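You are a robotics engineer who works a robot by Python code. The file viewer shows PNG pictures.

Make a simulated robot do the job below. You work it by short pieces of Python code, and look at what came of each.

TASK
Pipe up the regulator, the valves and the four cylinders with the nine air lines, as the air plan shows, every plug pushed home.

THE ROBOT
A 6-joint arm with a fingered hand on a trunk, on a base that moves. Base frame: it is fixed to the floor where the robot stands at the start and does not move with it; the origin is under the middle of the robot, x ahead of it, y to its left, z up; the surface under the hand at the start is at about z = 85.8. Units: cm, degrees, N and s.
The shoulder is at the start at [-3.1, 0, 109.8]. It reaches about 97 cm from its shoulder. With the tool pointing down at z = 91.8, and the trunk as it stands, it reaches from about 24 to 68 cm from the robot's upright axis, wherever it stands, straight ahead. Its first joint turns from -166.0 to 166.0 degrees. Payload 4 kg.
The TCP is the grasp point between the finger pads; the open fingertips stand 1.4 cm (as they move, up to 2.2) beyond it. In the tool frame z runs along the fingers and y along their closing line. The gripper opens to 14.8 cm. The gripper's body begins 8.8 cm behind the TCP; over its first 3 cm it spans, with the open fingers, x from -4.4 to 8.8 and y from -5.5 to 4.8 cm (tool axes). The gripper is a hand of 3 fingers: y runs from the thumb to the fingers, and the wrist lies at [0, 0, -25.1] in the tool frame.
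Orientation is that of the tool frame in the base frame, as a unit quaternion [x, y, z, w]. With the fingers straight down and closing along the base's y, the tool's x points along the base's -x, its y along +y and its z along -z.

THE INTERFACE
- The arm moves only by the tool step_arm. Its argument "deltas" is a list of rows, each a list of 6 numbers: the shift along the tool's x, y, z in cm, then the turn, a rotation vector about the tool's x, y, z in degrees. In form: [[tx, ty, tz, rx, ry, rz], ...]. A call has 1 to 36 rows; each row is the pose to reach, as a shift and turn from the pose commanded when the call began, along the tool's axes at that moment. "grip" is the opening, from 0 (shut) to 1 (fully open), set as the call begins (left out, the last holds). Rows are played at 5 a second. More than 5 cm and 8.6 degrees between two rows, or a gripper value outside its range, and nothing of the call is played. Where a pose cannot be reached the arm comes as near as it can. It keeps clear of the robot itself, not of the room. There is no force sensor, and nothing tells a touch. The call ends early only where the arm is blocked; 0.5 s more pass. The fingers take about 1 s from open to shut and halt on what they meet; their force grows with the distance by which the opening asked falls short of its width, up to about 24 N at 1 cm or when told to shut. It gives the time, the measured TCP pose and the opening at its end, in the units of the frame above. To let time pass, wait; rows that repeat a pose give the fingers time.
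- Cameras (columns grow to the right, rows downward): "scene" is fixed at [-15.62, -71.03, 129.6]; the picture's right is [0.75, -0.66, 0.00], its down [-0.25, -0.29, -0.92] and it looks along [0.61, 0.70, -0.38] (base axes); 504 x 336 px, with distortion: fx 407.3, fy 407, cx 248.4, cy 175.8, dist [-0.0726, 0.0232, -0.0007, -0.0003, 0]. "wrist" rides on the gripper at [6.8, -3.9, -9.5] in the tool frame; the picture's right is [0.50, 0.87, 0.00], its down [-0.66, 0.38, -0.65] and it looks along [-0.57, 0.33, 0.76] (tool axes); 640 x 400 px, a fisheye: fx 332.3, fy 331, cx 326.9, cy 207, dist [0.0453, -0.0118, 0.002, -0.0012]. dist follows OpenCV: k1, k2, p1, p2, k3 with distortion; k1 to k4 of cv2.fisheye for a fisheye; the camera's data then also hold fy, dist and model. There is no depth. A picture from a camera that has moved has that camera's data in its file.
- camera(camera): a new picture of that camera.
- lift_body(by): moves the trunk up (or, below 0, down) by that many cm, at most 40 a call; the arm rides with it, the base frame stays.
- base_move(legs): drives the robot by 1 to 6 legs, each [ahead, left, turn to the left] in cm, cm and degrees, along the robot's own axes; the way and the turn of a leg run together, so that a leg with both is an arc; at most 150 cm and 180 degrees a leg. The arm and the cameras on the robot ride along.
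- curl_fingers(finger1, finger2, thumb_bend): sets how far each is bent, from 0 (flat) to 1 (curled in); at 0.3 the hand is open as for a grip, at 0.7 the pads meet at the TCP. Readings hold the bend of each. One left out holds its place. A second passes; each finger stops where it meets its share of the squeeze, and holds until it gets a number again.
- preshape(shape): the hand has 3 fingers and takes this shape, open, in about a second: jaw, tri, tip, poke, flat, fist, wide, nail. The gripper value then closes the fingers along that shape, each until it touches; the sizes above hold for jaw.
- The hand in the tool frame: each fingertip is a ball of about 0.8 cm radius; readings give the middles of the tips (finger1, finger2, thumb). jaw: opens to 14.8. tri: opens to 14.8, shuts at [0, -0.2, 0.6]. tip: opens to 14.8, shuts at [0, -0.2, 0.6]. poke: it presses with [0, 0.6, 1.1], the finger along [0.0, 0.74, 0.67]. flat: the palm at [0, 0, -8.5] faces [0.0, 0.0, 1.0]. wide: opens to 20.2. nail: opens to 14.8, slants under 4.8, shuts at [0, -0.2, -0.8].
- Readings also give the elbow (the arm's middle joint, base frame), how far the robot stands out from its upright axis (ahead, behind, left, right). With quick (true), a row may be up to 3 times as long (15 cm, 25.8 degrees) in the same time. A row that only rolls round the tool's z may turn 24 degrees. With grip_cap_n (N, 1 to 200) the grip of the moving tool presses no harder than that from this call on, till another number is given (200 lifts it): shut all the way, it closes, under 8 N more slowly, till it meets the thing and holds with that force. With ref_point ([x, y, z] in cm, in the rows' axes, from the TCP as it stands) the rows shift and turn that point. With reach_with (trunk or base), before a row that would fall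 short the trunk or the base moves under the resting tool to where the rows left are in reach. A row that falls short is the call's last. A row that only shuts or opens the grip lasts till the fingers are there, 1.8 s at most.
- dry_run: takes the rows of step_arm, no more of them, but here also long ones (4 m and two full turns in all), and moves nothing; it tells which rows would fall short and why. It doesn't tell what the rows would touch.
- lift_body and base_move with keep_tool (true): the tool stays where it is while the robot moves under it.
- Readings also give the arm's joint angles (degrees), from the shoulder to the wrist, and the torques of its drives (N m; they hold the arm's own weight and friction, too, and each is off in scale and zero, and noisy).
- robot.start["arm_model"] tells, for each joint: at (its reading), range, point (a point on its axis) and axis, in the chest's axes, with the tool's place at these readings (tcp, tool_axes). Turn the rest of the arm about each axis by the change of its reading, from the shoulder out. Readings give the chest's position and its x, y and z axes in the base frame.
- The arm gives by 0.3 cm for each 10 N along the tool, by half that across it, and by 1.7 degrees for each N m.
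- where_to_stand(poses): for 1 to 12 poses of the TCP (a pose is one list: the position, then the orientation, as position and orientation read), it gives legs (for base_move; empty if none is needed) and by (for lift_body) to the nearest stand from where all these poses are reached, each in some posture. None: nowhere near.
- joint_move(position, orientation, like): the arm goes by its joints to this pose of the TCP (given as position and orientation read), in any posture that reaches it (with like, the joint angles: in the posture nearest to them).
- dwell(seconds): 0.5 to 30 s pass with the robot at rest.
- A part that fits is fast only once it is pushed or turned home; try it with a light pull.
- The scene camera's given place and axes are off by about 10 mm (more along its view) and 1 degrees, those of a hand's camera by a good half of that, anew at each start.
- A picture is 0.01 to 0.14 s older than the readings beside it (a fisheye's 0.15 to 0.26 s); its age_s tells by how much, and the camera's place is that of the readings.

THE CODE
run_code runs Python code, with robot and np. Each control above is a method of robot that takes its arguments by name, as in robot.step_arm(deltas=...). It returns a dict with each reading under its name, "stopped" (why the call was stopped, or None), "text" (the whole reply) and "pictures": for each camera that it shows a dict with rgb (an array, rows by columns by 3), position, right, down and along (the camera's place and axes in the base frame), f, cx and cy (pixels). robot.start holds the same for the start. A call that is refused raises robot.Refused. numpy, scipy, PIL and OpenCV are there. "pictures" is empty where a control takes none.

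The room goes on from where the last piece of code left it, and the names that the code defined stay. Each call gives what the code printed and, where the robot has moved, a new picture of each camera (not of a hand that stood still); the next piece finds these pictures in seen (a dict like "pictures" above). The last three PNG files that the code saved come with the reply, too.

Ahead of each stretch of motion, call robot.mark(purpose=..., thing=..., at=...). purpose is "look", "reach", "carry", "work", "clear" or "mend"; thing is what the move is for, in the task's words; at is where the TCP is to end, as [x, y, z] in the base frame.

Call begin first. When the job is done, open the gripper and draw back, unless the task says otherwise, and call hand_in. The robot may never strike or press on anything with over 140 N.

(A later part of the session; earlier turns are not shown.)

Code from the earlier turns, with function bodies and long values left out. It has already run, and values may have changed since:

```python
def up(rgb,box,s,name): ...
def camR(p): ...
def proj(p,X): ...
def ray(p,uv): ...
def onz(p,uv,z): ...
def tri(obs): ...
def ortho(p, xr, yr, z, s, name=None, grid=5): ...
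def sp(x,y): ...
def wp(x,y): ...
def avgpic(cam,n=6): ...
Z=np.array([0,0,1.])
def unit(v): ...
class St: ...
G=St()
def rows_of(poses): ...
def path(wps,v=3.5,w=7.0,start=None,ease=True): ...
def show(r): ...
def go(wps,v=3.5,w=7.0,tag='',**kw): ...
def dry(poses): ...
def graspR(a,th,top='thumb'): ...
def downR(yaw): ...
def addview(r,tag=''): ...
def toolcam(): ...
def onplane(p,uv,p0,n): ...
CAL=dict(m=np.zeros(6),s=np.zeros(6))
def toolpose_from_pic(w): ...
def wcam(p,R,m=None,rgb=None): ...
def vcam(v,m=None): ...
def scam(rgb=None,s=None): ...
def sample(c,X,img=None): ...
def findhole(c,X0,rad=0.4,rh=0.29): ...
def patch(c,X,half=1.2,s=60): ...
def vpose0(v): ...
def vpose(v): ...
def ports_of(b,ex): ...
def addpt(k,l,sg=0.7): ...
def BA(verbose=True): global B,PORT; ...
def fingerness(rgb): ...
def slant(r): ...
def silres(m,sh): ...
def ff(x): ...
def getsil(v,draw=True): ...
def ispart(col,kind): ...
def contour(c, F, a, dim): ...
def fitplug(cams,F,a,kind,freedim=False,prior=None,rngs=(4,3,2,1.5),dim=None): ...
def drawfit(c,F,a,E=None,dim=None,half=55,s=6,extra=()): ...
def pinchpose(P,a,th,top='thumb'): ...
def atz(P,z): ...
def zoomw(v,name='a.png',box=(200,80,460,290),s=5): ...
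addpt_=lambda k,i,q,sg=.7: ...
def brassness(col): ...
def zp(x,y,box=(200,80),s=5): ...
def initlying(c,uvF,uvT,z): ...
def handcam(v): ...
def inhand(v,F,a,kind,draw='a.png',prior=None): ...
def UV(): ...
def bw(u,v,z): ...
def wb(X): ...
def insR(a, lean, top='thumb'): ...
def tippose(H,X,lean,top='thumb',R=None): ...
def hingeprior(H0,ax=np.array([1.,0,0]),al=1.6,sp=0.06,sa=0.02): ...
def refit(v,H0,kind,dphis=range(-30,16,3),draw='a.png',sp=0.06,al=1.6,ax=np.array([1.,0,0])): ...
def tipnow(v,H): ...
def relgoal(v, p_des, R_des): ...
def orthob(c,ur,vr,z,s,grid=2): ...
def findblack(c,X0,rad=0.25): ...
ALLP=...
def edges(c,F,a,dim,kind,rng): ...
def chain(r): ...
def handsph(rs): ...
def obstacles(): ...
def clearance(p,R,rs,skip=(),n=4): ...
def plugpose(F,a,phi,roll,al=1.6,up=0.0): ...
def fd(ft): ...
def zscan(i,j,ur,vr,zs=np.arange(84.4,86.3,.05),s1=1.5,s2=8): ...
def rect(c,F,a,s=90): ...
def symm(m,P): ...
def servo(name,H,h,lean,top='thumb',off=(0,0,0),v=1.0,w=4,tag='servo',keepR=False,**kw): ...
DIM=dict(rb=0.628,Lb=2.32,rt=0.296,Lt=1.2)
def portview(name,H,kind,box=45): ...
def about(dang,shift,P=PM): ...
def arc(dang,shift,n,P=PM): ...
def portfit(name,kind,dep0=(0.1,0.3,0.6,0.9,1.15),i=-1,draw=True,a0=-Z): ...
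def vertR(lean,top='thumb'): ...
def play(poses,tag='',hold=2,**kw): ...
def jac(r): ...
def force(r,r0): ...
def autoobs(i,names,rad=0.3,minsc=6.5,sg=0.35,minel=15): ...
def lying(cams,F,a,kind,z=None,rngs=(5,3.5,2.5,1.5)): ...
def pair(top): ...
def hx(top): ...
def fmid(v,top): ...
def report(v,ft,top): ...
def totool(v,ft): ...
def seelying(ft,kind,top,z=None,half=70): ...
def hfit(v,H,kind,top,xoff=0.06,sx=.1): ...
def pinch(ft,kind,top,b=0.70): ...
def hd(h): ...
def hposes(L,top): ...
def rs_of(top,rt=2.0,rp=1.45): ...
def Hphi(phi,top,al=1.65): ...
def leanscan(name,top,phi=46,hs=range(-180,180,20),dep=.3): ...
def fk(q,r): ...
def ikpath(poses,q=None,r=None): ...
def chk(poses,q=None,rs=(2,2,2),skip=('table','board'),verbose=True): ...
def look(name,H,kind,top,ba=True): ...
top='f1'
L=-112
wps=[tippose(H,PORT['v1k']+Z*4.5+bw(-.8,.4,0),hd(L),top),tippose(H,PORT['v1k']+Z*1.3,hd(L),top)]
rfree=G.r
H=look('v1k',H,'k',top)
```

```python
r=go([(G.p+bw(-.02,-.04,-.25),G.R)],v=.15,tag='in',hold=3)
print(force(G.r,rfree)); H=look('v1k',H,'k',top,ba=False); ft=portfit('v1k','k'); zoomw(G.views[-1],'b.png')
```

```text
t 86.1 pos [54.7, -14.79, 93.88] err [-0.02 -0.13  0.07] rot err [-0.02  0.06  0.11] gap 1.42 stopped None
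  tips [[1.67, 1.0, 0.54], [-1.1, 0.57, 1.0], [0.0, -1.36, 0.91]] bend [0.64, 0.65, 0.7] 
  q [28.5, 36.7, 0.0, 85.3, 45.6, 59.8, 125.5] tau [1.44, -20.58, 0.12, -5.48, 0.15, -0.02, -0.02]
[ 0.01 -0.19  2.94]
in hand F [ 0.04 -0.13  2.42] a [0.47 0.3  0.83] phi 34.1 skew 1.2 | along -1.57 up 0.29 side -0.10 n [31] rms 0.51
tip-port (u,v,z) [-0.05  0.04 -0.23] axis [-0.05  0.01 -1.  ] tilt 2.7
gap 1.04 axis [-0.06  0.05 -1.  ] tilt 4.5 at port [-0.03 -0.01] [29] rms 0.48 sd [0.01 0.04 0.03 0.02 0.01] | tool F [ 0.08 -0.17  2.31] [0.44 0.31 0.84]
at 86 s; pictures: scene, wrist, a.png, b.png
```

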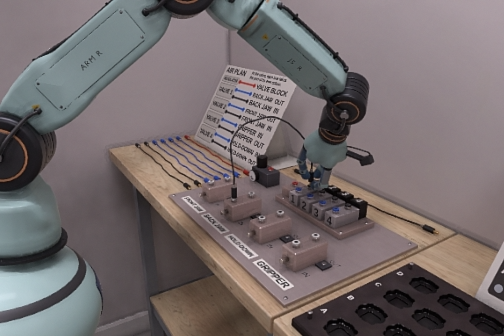

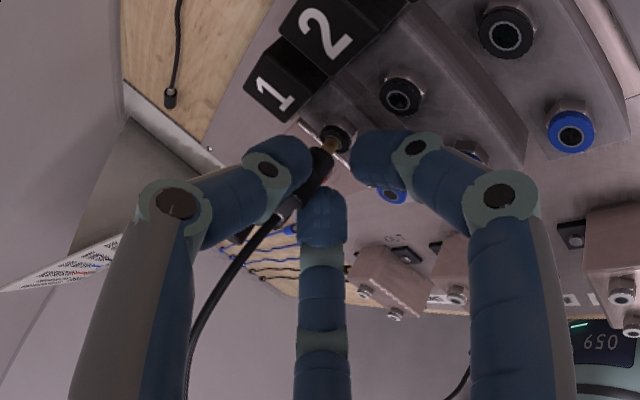

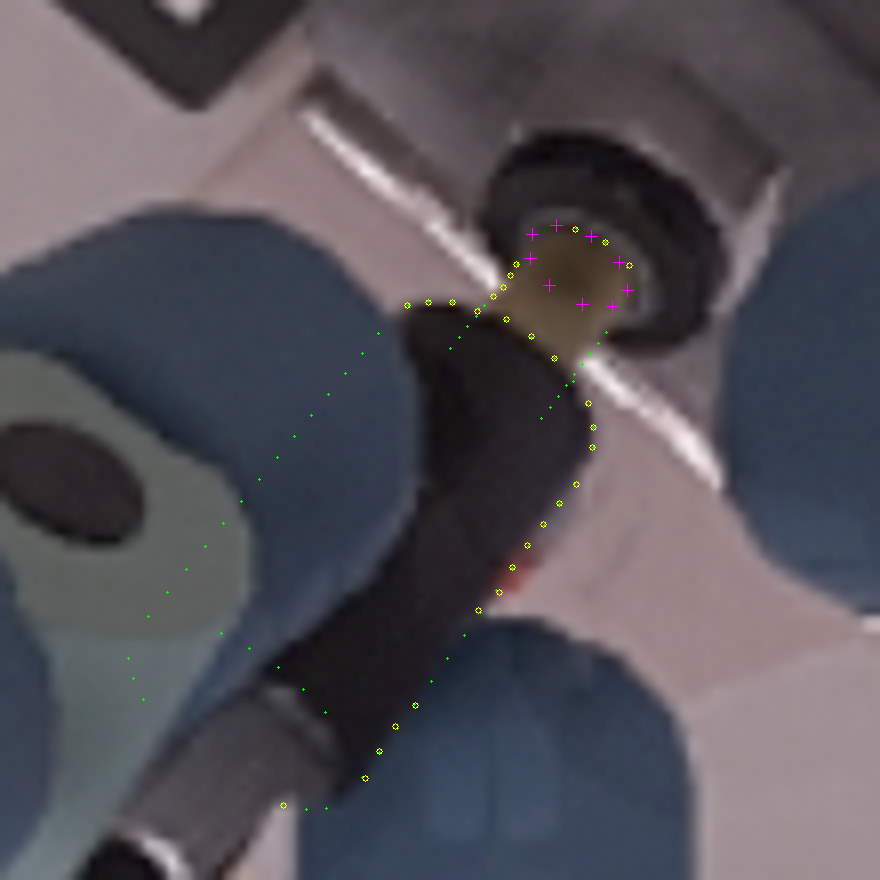

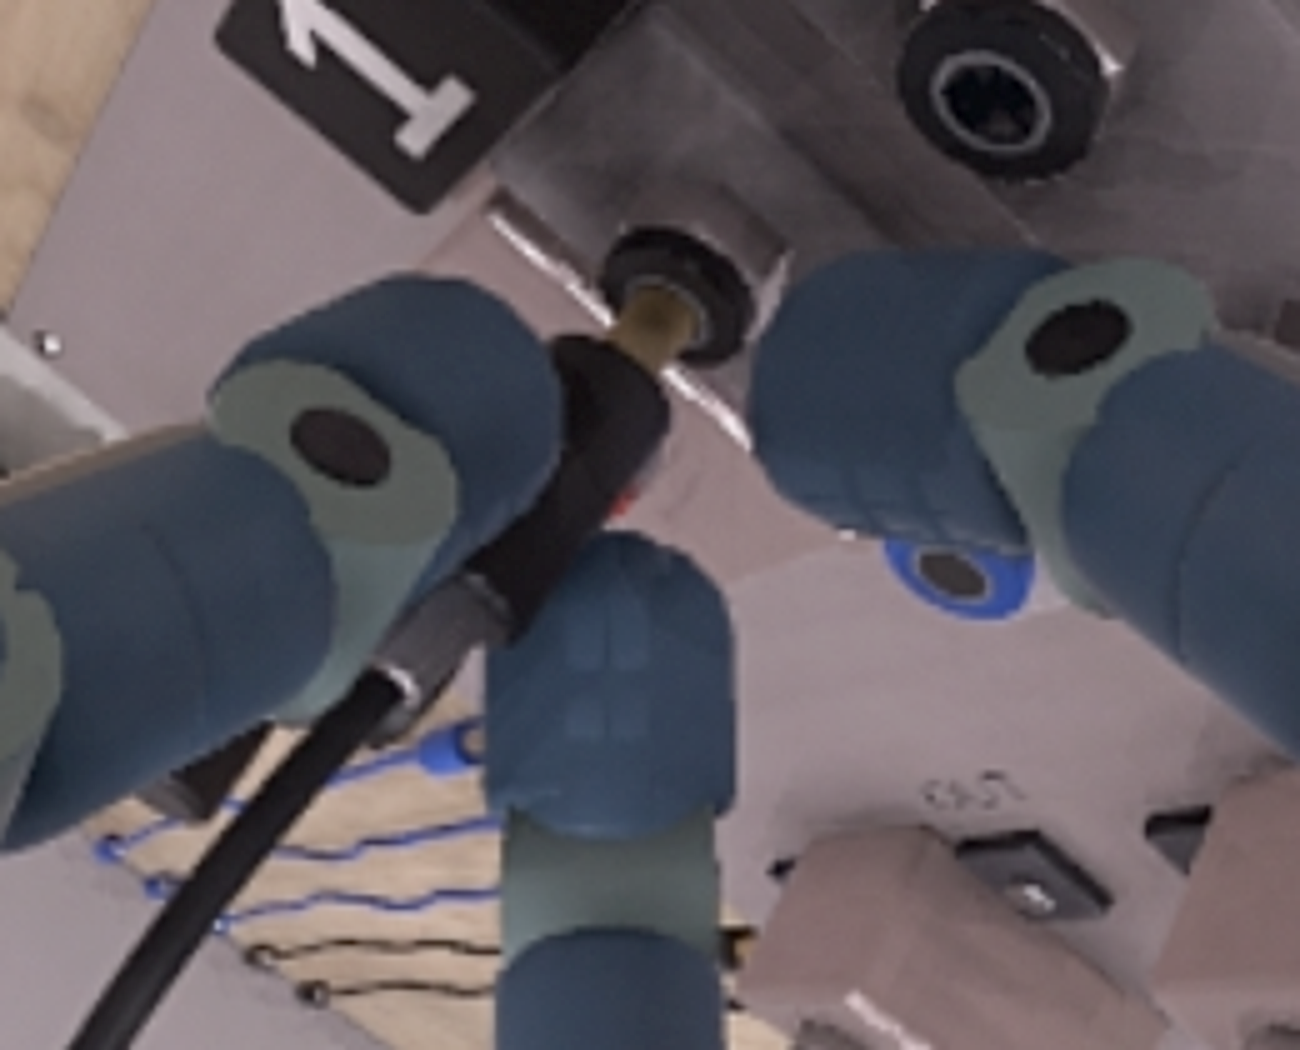

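```python
r=go([(G.p+bw(.03,0.02,-.22),G.R)],v=.15,tag='in',hold=3)
print(force(G.r,rfree)); H2=hfit(G.views[-1],H,'k',top); ft=portfit('v1k','k'); zoomw(G.views[-1],'b.png')
```

```text
t 87.2 pos [54.75, -14.73, 93.79] err [-0.01 -0.08  0.2 ] rot err [ 0.06 -0.02  0.1 ] gap 1.43 stopped None
  tips [[1.67, 1.0, 0.54], [-1.1, 0.57, 1.0], [0.0, -1.36, 0.91]] bend [0.64, 0.65, 0.7] 
  q [28.5, 36.8, 0.0, 85.4, 45.7, 59.7, 125.4] tau [1.31, -19.96, 0.01, -5.18, 0.05, -0.11, 0.03]
[-0.13 -0.29  4.12]
in hand F [ 0.03 -0.13  2.4 ] a [0.48 0.31 0.82] phi 34.9 skew 1.3 | along -1.55 up 0.31 side -0.10 n [34] rms 0.40
gap 1.01 axis [-0.09  0.11 -0.99] tilt 8.2 at port [0.04 0.02] [30] rms 0.59 sd [0.01 0.04 0.03 0.02 0.01] | tool F [ 0.08 -0.19  2.22] [0.38 0.33 0.86]
at 87 s; pictures: scene, wrist, a.png, b.png
```

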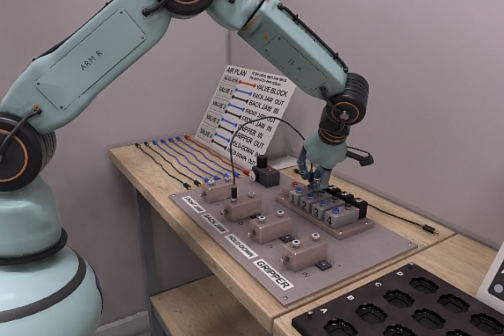

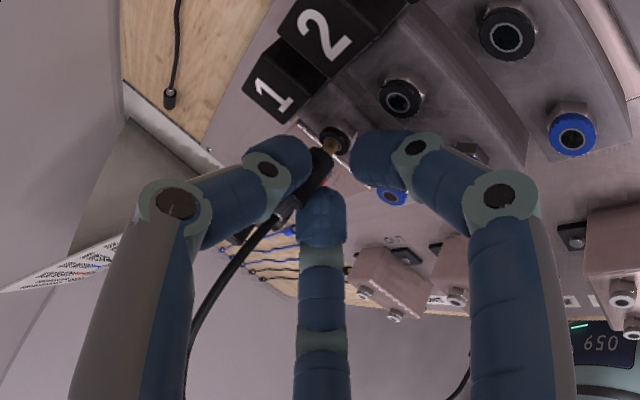

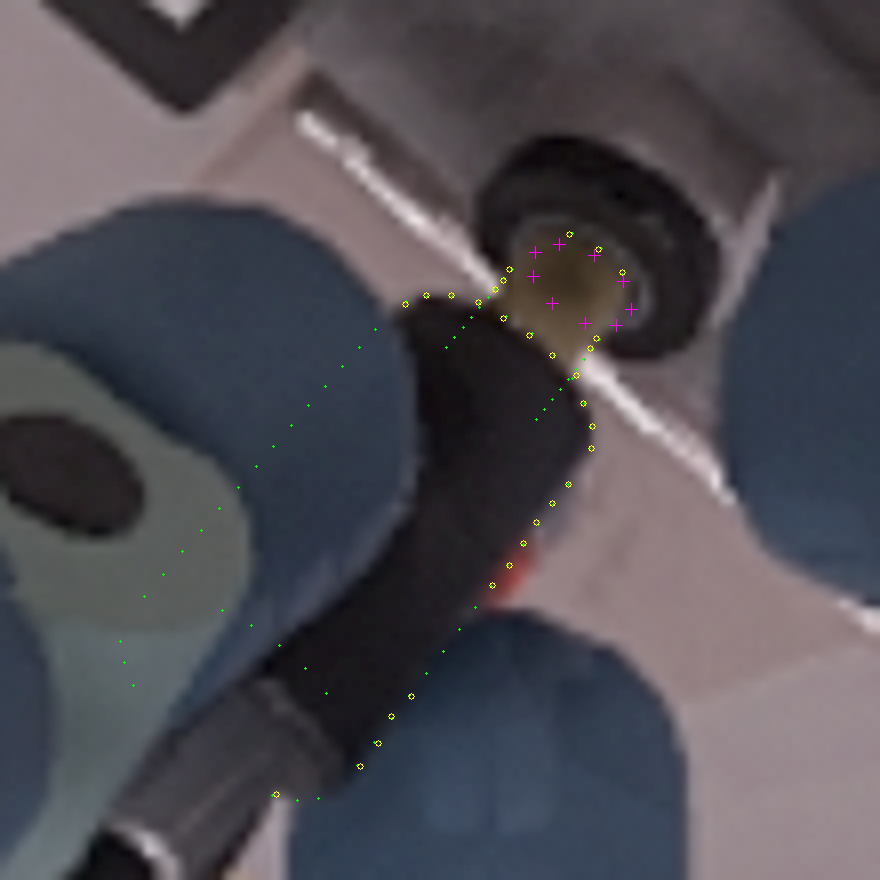

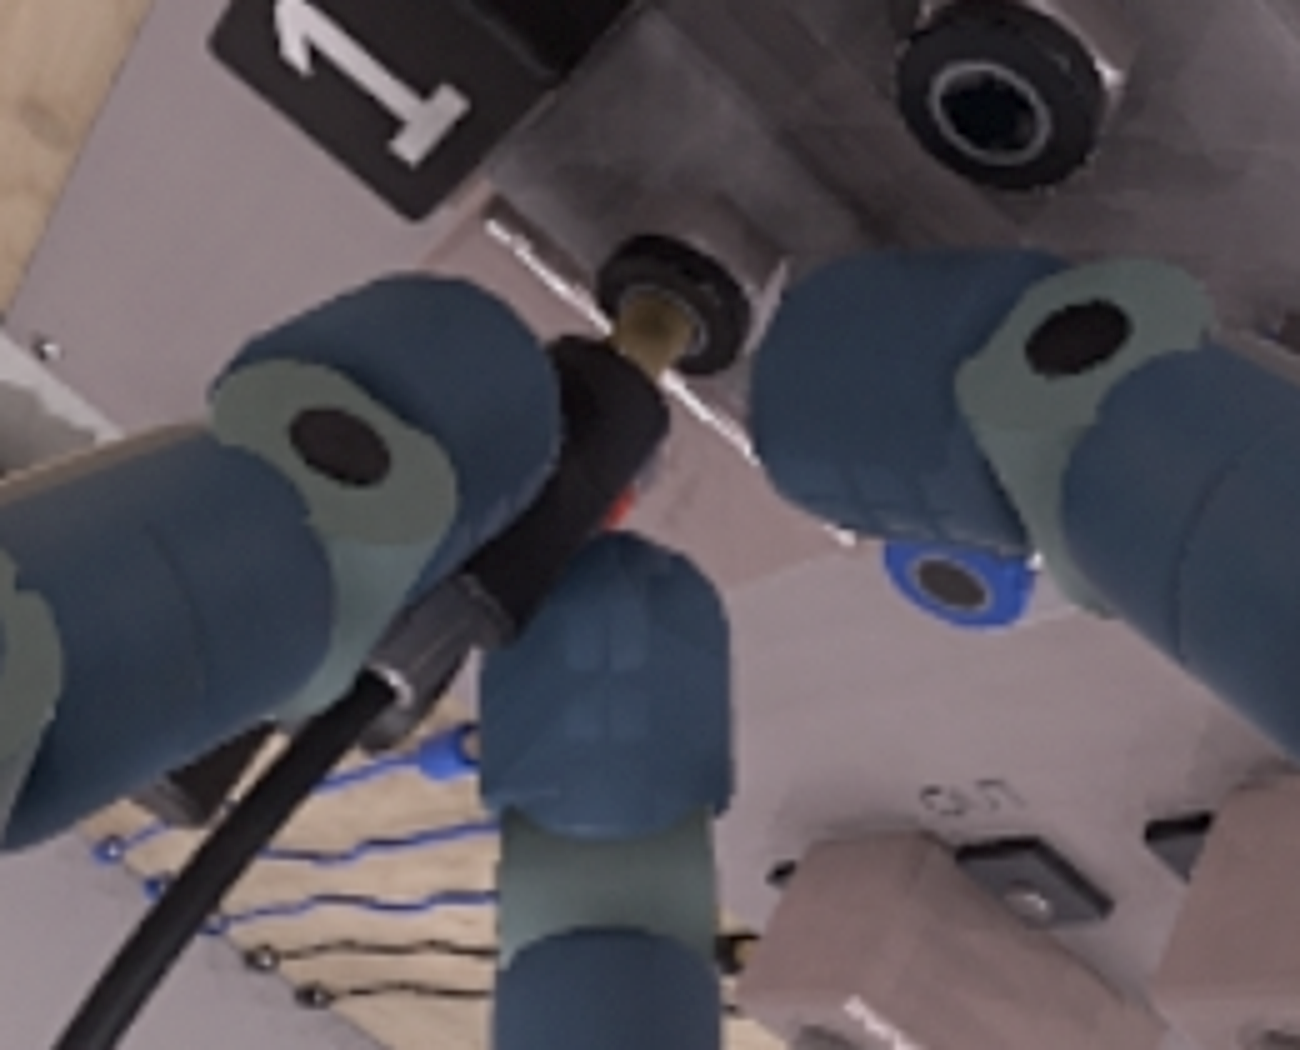

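```python
r=go([(G.p+bw(.0,0.0,-.2),G.R)],v=.2,tag='in',hold=2)
print(force(G.r,rfree)); H2=hfit(G.views[-1],H,'k',top); portview('v1k',H2,'k'); zoomw(G.views[-1],'b.png')
```

```text
t 87.9 pos [54.75, -14.81, 93.57] err [-0.01 -0.16  0.18] rot err [ 0.06 -0.02  0.1 ] gap 1.44 stopped None
  tips [[1.67, 1.0, 0.54], [-1.19, 0.5, 0.94], [0.0, -1.36, 0.91]] bend [0.64, 0.65, 0.7] 
  q [28.5, 36.9, 0.0, 85.5, 45.9, 59.5, 125.1] tau [1.26, -19.5, -0.08, -4.75, 0.0, -0.18, 0.0]
[-0.26 -0.46  5.14]
in hand F [-0.04 -0.15  2.46] a [0.48 0.3  0.83] phi 34.3 skew 1.3 | along -1.61 up 0.35 side -0.07 n [29] rms 0.49
tip-port (u,v,z) [ 0.06  0.08 -0.55] axis [-0.05  0.01 -1.  ] tilt 2.7
at 88 s; pictures: scene, wrist, a.png, b.png
```

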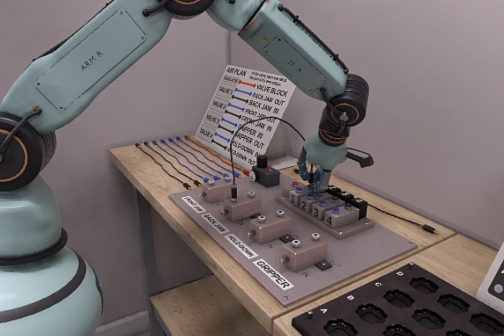

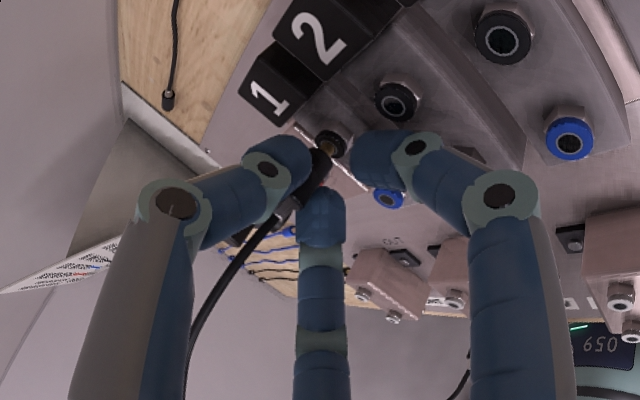

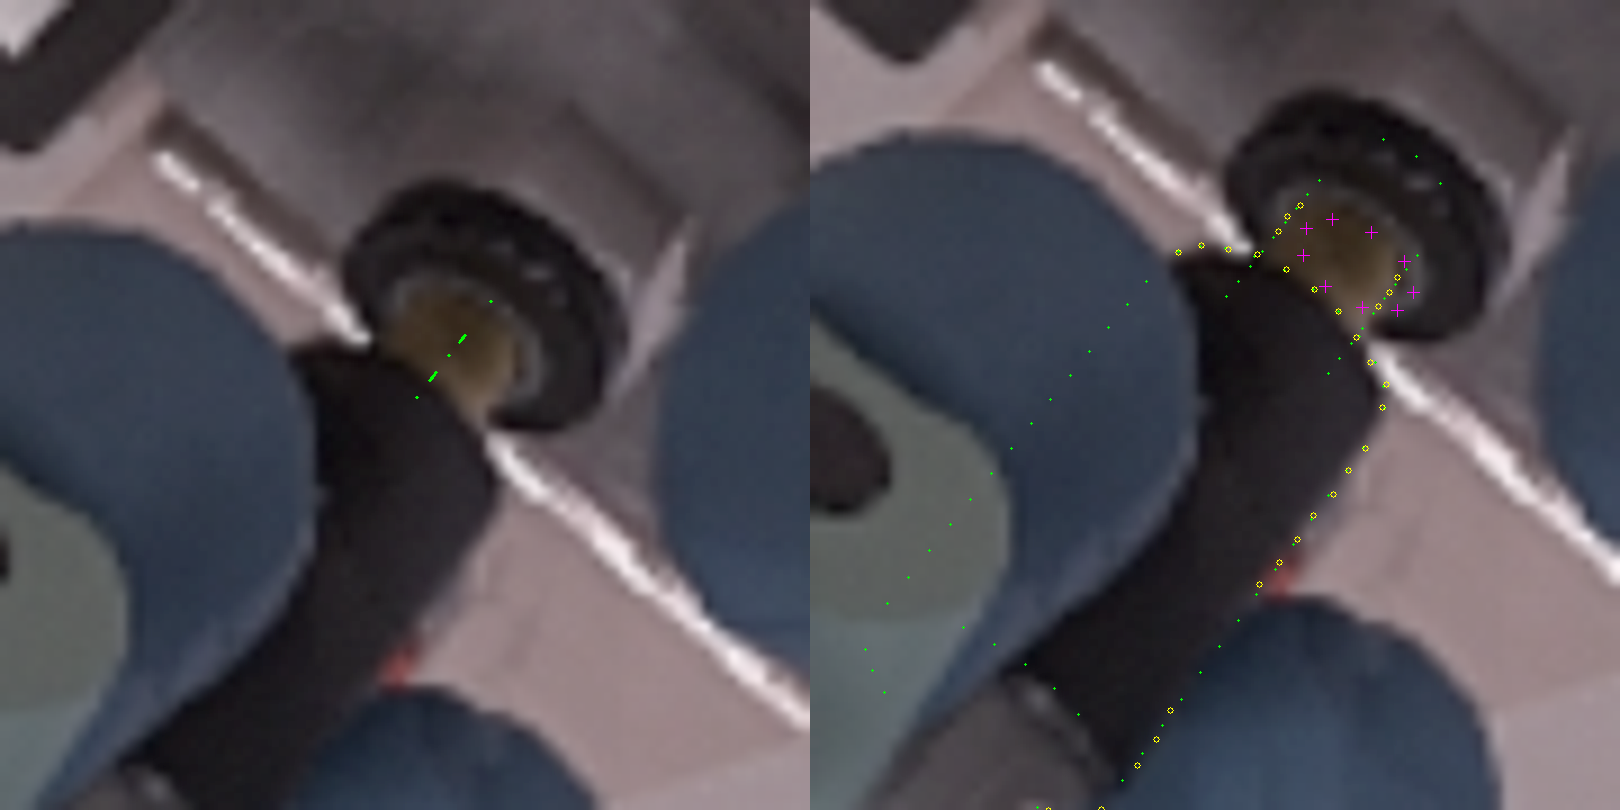

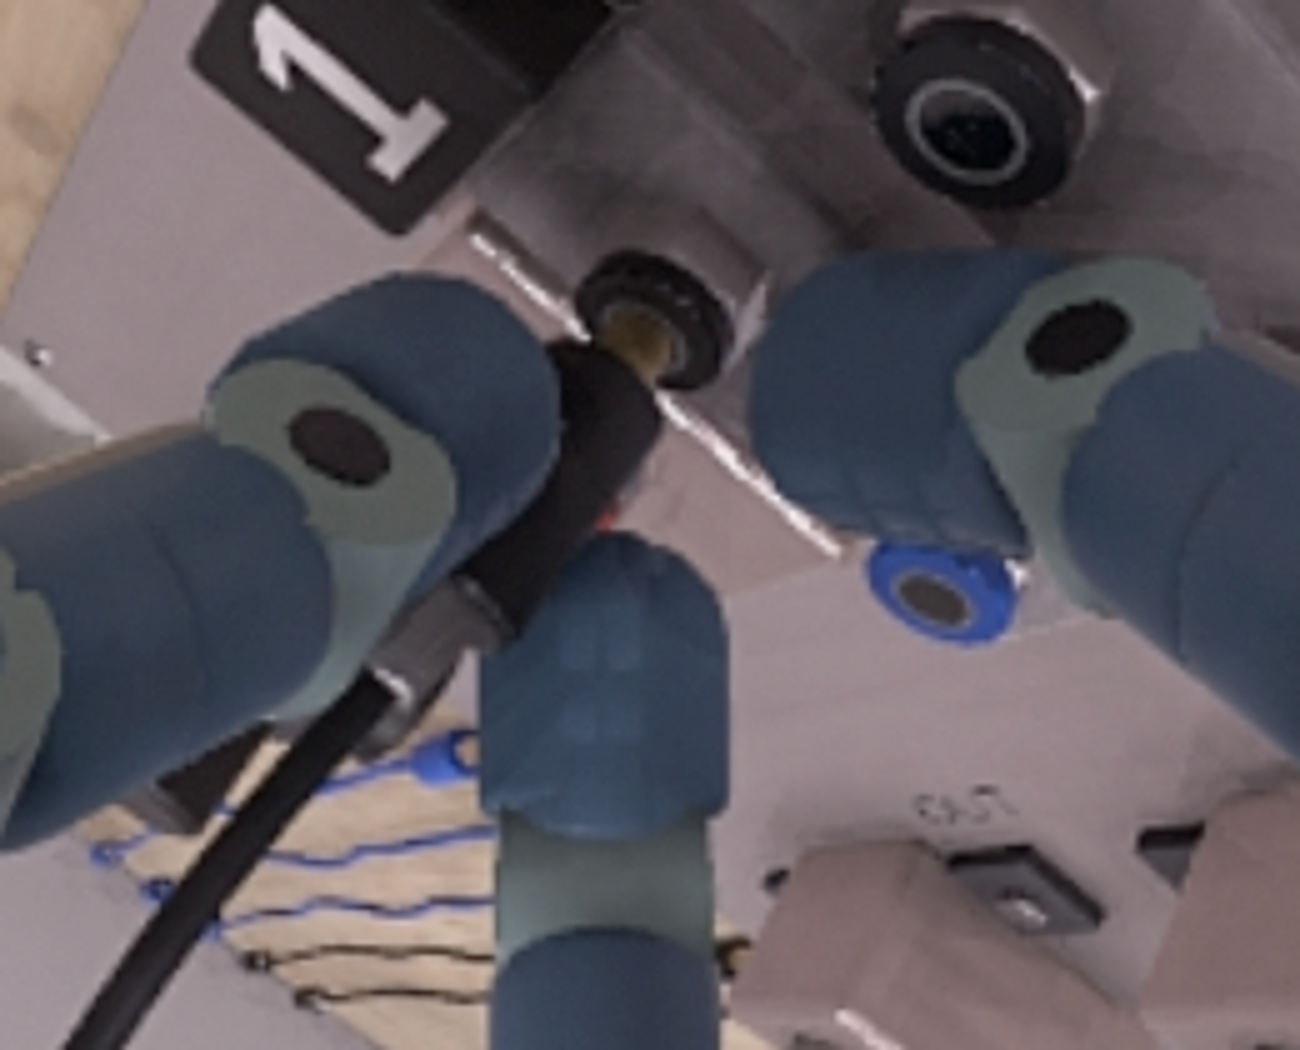

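```python
def plugclear(p,R,name,rs=(2,2,2),dep=.5):
    S,N=handsph(rs); X=p+R.apply(S[:,:3])-PORT[name]; z0=DIM['Lt']-dep
    dz=np.maximum(np.maximum(z0-X[:,2],X[:,2]-z0-DIM['Lb']),0); dr=np.maximum(np.hypot(X[:,0],X[:,1])-DIM['rb'],0)
    d=np.hypot(dz,dr)-S[:,3]; j=d.argmin(); return round(float(d[j]),2),N[j]
def chuckpath(name,L,top,dep,w=6.5):
    e=G.p-np.array(G.r['position']); e[2]=0
    return path([(PORT[name]+Z*(3.45-dep),vertR(hd(L),top))],v=2,w=w)
ps=chuckpath('v1k',-108,top,.55)
print([plugclear(p,R,'v1k') for p,R in ps]); Q=chk(ps,skip=('table','board','c_v1k'))
print([clearance(p,R,(2,2,2),('c_v1k',),1) for p,R in ps])
```

```text
[(0.22, 'th.2'), (0.23, 'th.2'), (0.26, 'th.2'), (0.32, 'th.2'), (0.4, 'th.2'), (0.48, 'th.2'), (0.52, 'f1.2')]
rows 7 end q [ 13.  35.   0.  78.   2.  58. 163.] min margin [137.  82.  99.  62. 122.  57.   9.] min q6 55 max step 8 err 0.00 clear ((0.52, 'f1.2', 'c_v2k'), 0)
[[(0.52, 'f1.2', 'c_v2k')], [(0.77, 'f1.2', 'c_v2k')], [(1.02, 'f1.2', 'c_v2k')], [(1.3, 'f1.2', 'c_v2k')], [(1.48, 'th.2', 'sol1')], [(1.44, 'th.2', 'sol1')], [(1.43, 'th.2', 'sol1')]]
at 88 s; pictures: none, as the robot has not moved
```

```python
robot.mark(purpose='reach',thing='black plug standing in valve 1',at=ps[-1][0].tolist())
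p0=(G.p+Z*.15,G.R)
r=play([p0,p0]+ps,tag='upright',grip=0.165,hold=2)
rfree=G.r; ft=portfit('v1k','k'); zoomw(G.views[-1],'b.png')
```

```text
t 90.3 pos [55.52, -13.54, 93.82] err [0.08 0.02 0.04] rot err [-0.17  0.16  0.1 ] gap 2.46 stopped None
  tips [[1.77, 1.03, 0.61], [-1.74, 1.02, 0.53], [-0.02, -2.0, 0.65]] bend [0.63, 0.63, 0.63] 
  q [13.5, 35.8, 0.0, 77.6, 2.3, 58.2, 162.9] tau [1.01, -22.92, 0.03, -6.53, 0.0, -0.23, 0.02]
gap 0.70 axis [-0.04 -0.02 -1.  ] tilt 2.8 at port [-0.01  0.05] [38] rms 0.59 sd [0.01 0.02 0.04 0.01 0.01] | tool F [-0.05  0.06  2.15] [0.01 0.04 1.  ]
at 90 s; pictures: scene, wrist, a.png, b.png
```

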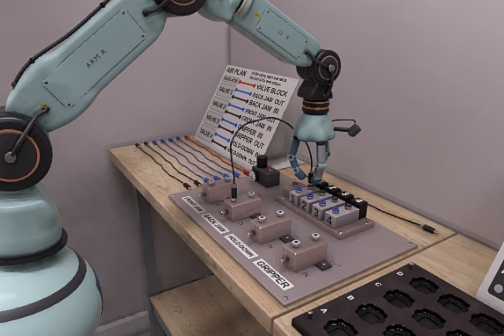

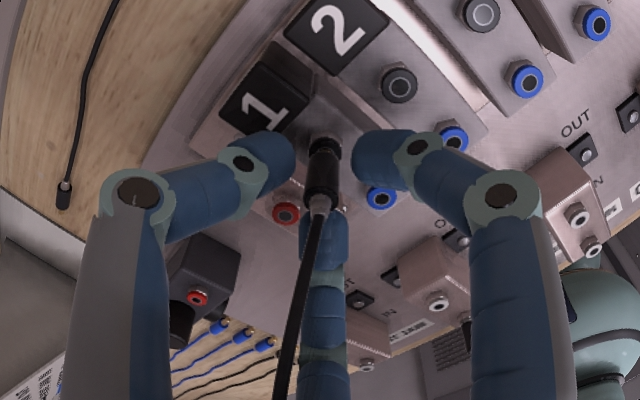

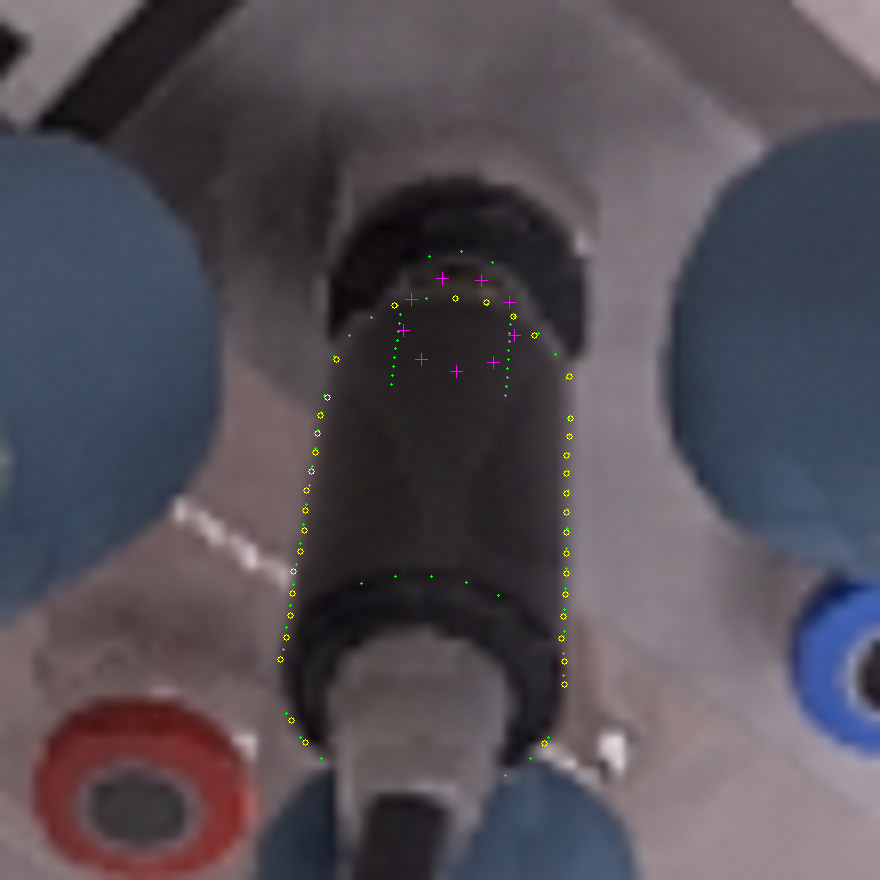

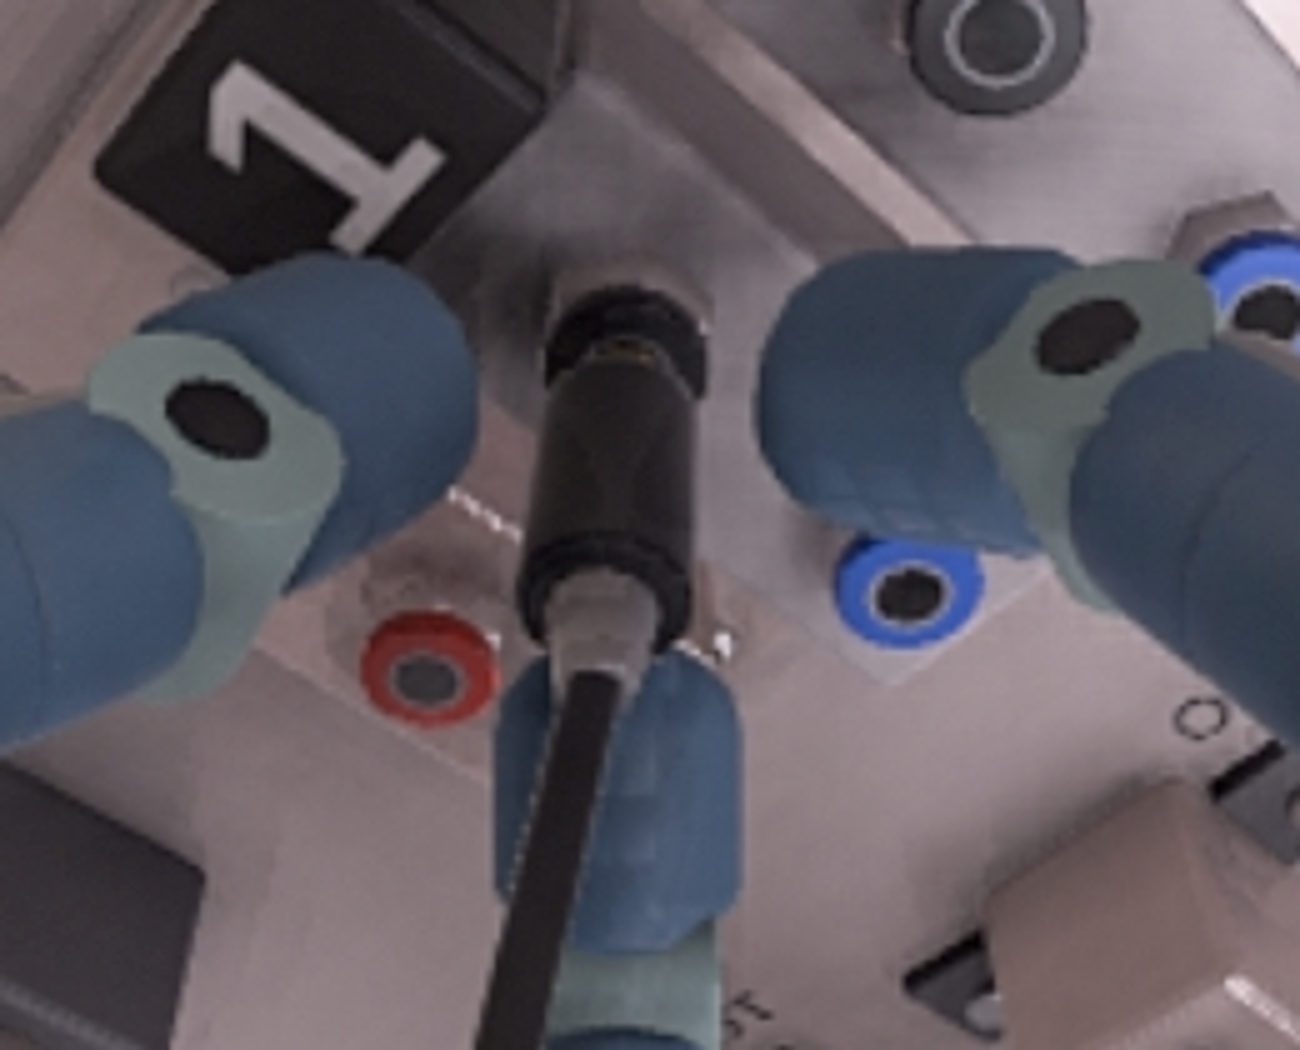

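```python
def pushhome(name,kind,zc=1.4):
    global rfree
    rfree=G.r; pz=atz(G.p,PORT[name][2]+zc)
    robot.mark(purpose='work',thing='push the plug home in '+name,at=pz.tolist())
    r=play([(G.p,G.R)]*4+path([(pz,G.R)],v=.35,ease=False),tag='push',grip=0,hold=3)
    print('TCP over port %.2f'%(r['position'][2]-PORT[name][2]),'force',force(r,rfree)); return portfit(name,kind,dep0=(1.15,.9))
ft=pushhome('v1k','k'); zoomw(G.views[-1],'b.png')
```

```text
t 94.0 pos [55.59, -13.62, 92.78] err [ 0.15 -0.06  0.5 ] rot err [-0.16 -0.    0.1 ] gap 0.86 stopped None
  tips [[0.83, 0.56, 0.51], [-1.08, 0.66, 0.52], [0.01, -0.97, 0.53]] bend [0.69, 0.68, 0.68] 
  q [13.5, 36.5, 0.0, 78.0, 2.4, 56.8, 162.7] tau [-0.25, -14.03, -0.1, -1.18, 0.05, 0.12, 0.05]
TCP over port 1.90 force [ 1.38 -0.67 14.79]
gap 0.06 axis [-0.07  0.01 -1.  ] tilt 3.9 at port [-0.01  0.01] [10] rms 0.74 sd [0.03 0.03 0.19 0.07 0.04] | tool F [-0.01  0.2   1.84] [-0.03  0.07  1.  ]
at 94 s; pictures: scene, wrist, a.png, b.png
```

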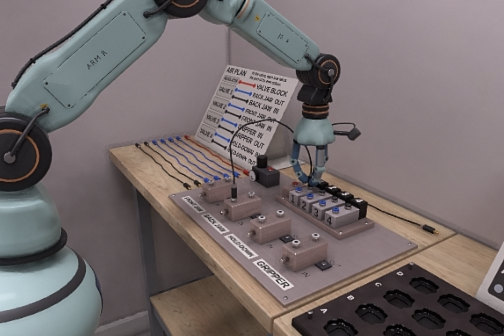

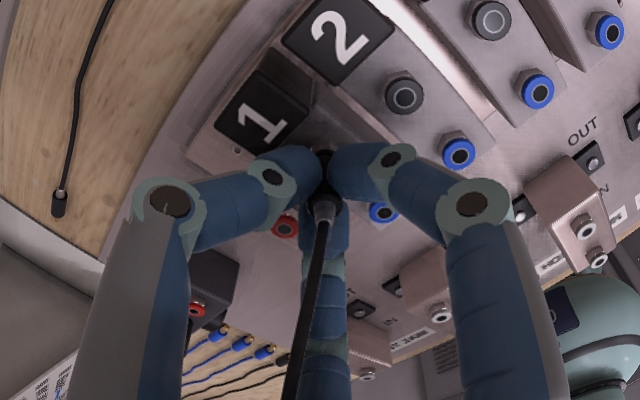

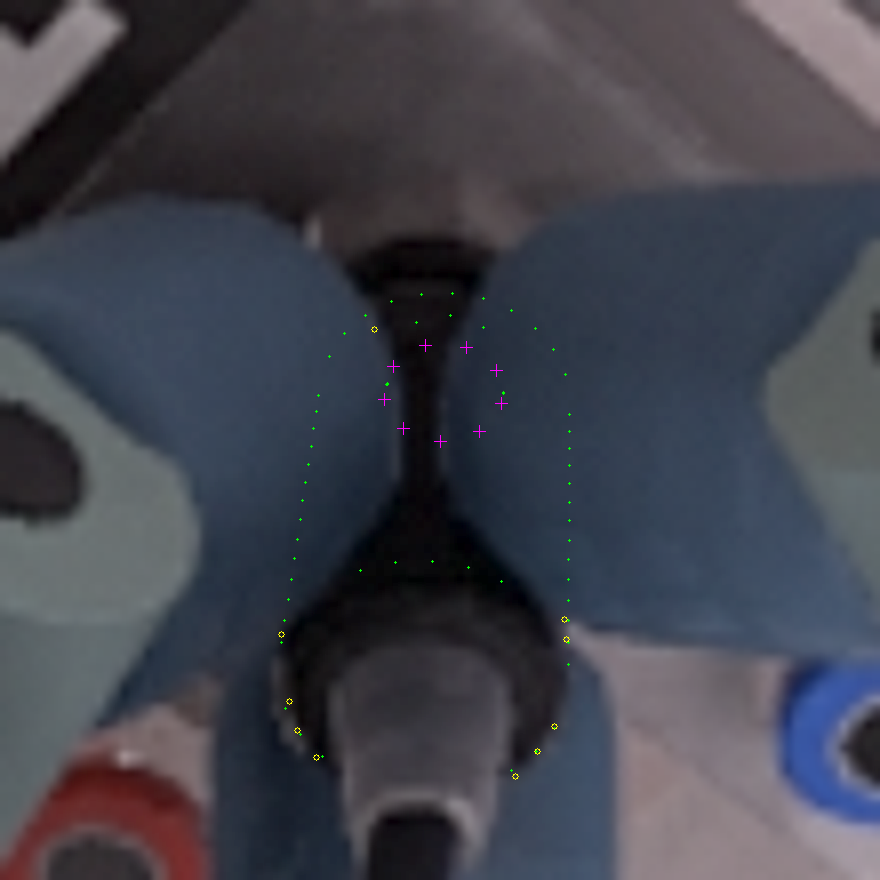

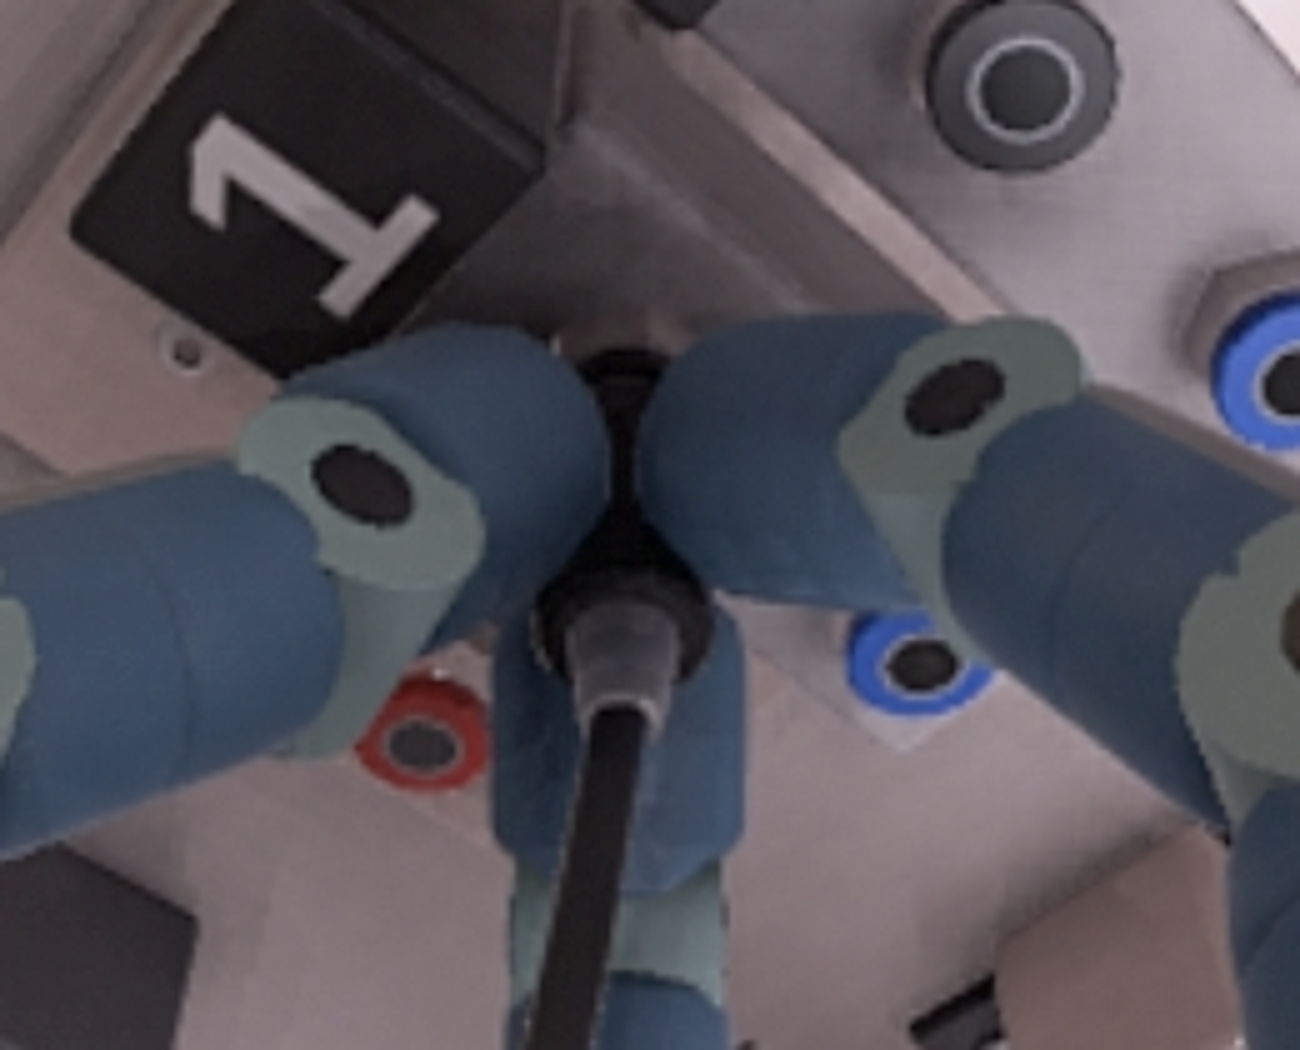

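```python
def rd(name): print('  cmd %.2f TCP over port %.2f'%(G.p[2]-PORT[name][2],G.r['position'][2]-PORT[name][2]),'force',force(G.r,rfree))
name='v1k'
r=play([(atz(G.p,PORT[name][2]+1.1),G.R)],tag='press',hold=2,quiet=True); rd(name)
robot.mark(purpose='work',thing='light pull on the plug in valve 1',at=atz(G.p,PORT[name][2]+2.2).tolist())
r=play(path([(atz(G.p,PORT[name][2]+2.15),G.R)],v=.55,ease=False),tag='pull',hold=2,quiet=True); rd(name); zoomw(G.views[-1],'b.png')
```

```text
cmd 1.10 TCP over port 1.85 force [ 1.8  -0.9  20.63]
  cmd 2.15 TCP over port 1.96 force [ 1.66 -1.22 -1.18]
at 96 s; pictures: scene, wrist, b.png
```

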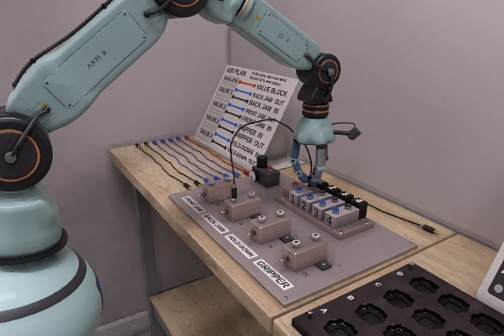

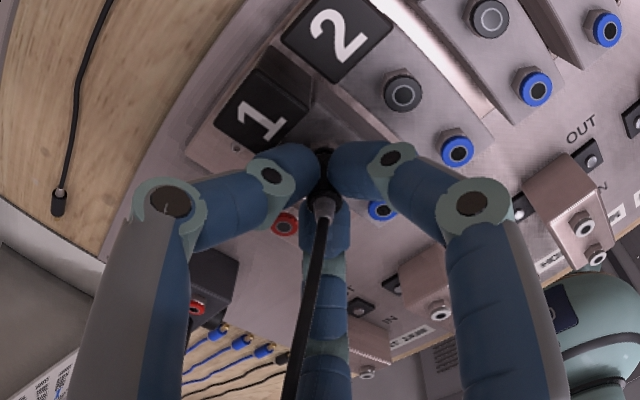

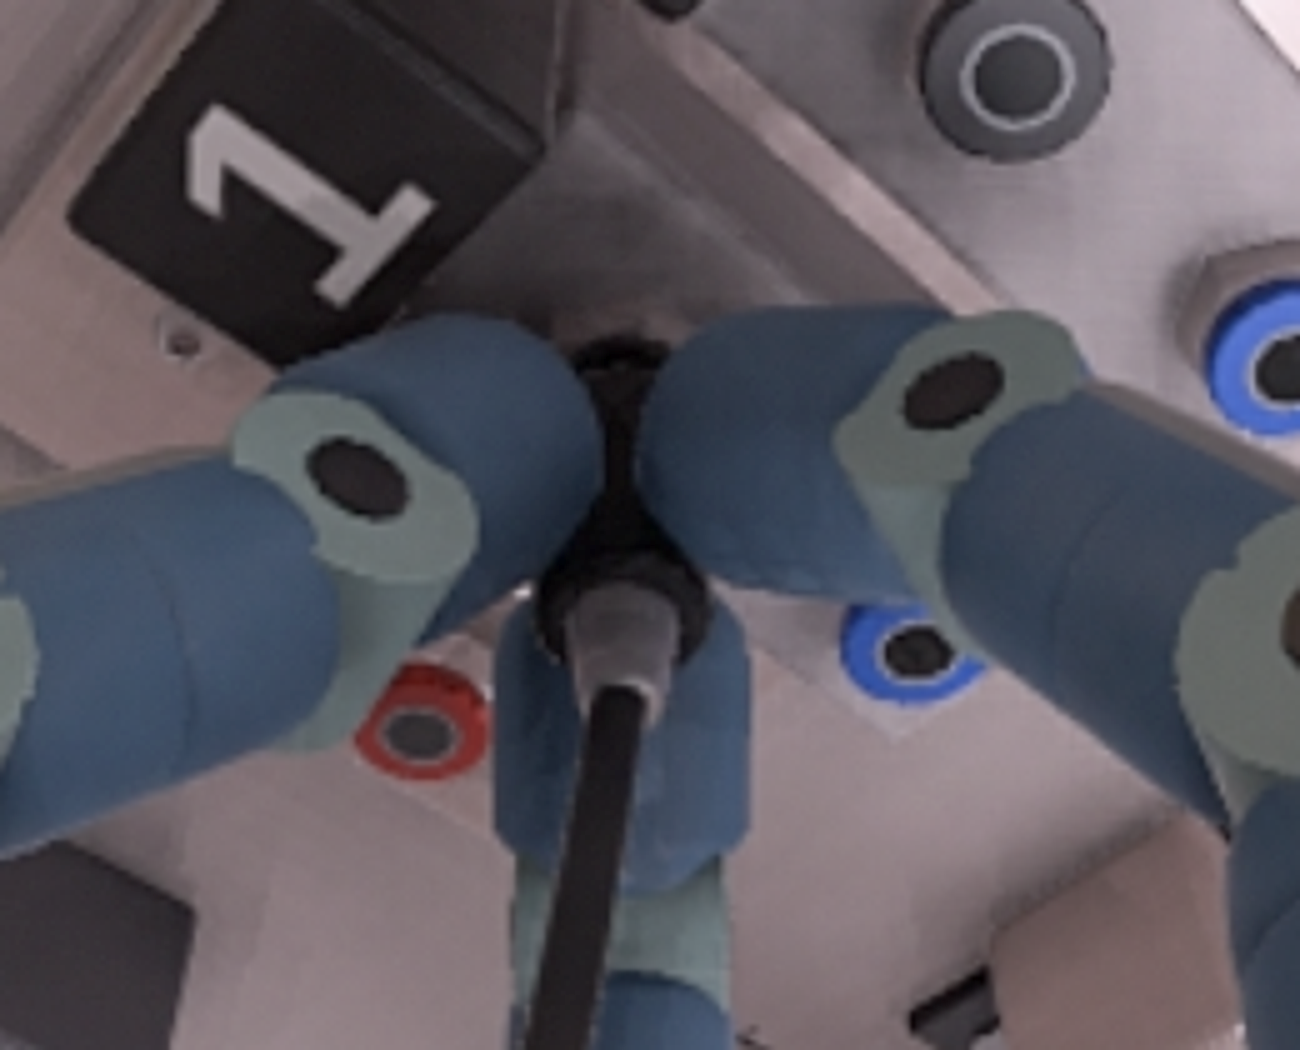

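```python
r=play([(atz(G.p,PORT[name][2]+2.6),G.R)],tag='pull',hold=2,quiet=True); rd(name); ft=portfit(name,'k',dep0=(1.15,.9),draw=False); zoomw(G.views[-1],'b.png')
```

```text
cmd 2.60 TCP over port 2.20 force [  0.52  -0.   -10.52]
gap -0.22 axis [ 0.1  -0.12 -0.99] tilt 9.0 at port [ 0.   -0.01] [10] rms 0.54 sd [0.02 0.02 0.05 0.03 0.02] | tool F [0.04 0.09 2.37] [ 0.14 -0.07  0.99]
at 97 s; pictures: scene, wrist, b.png
```

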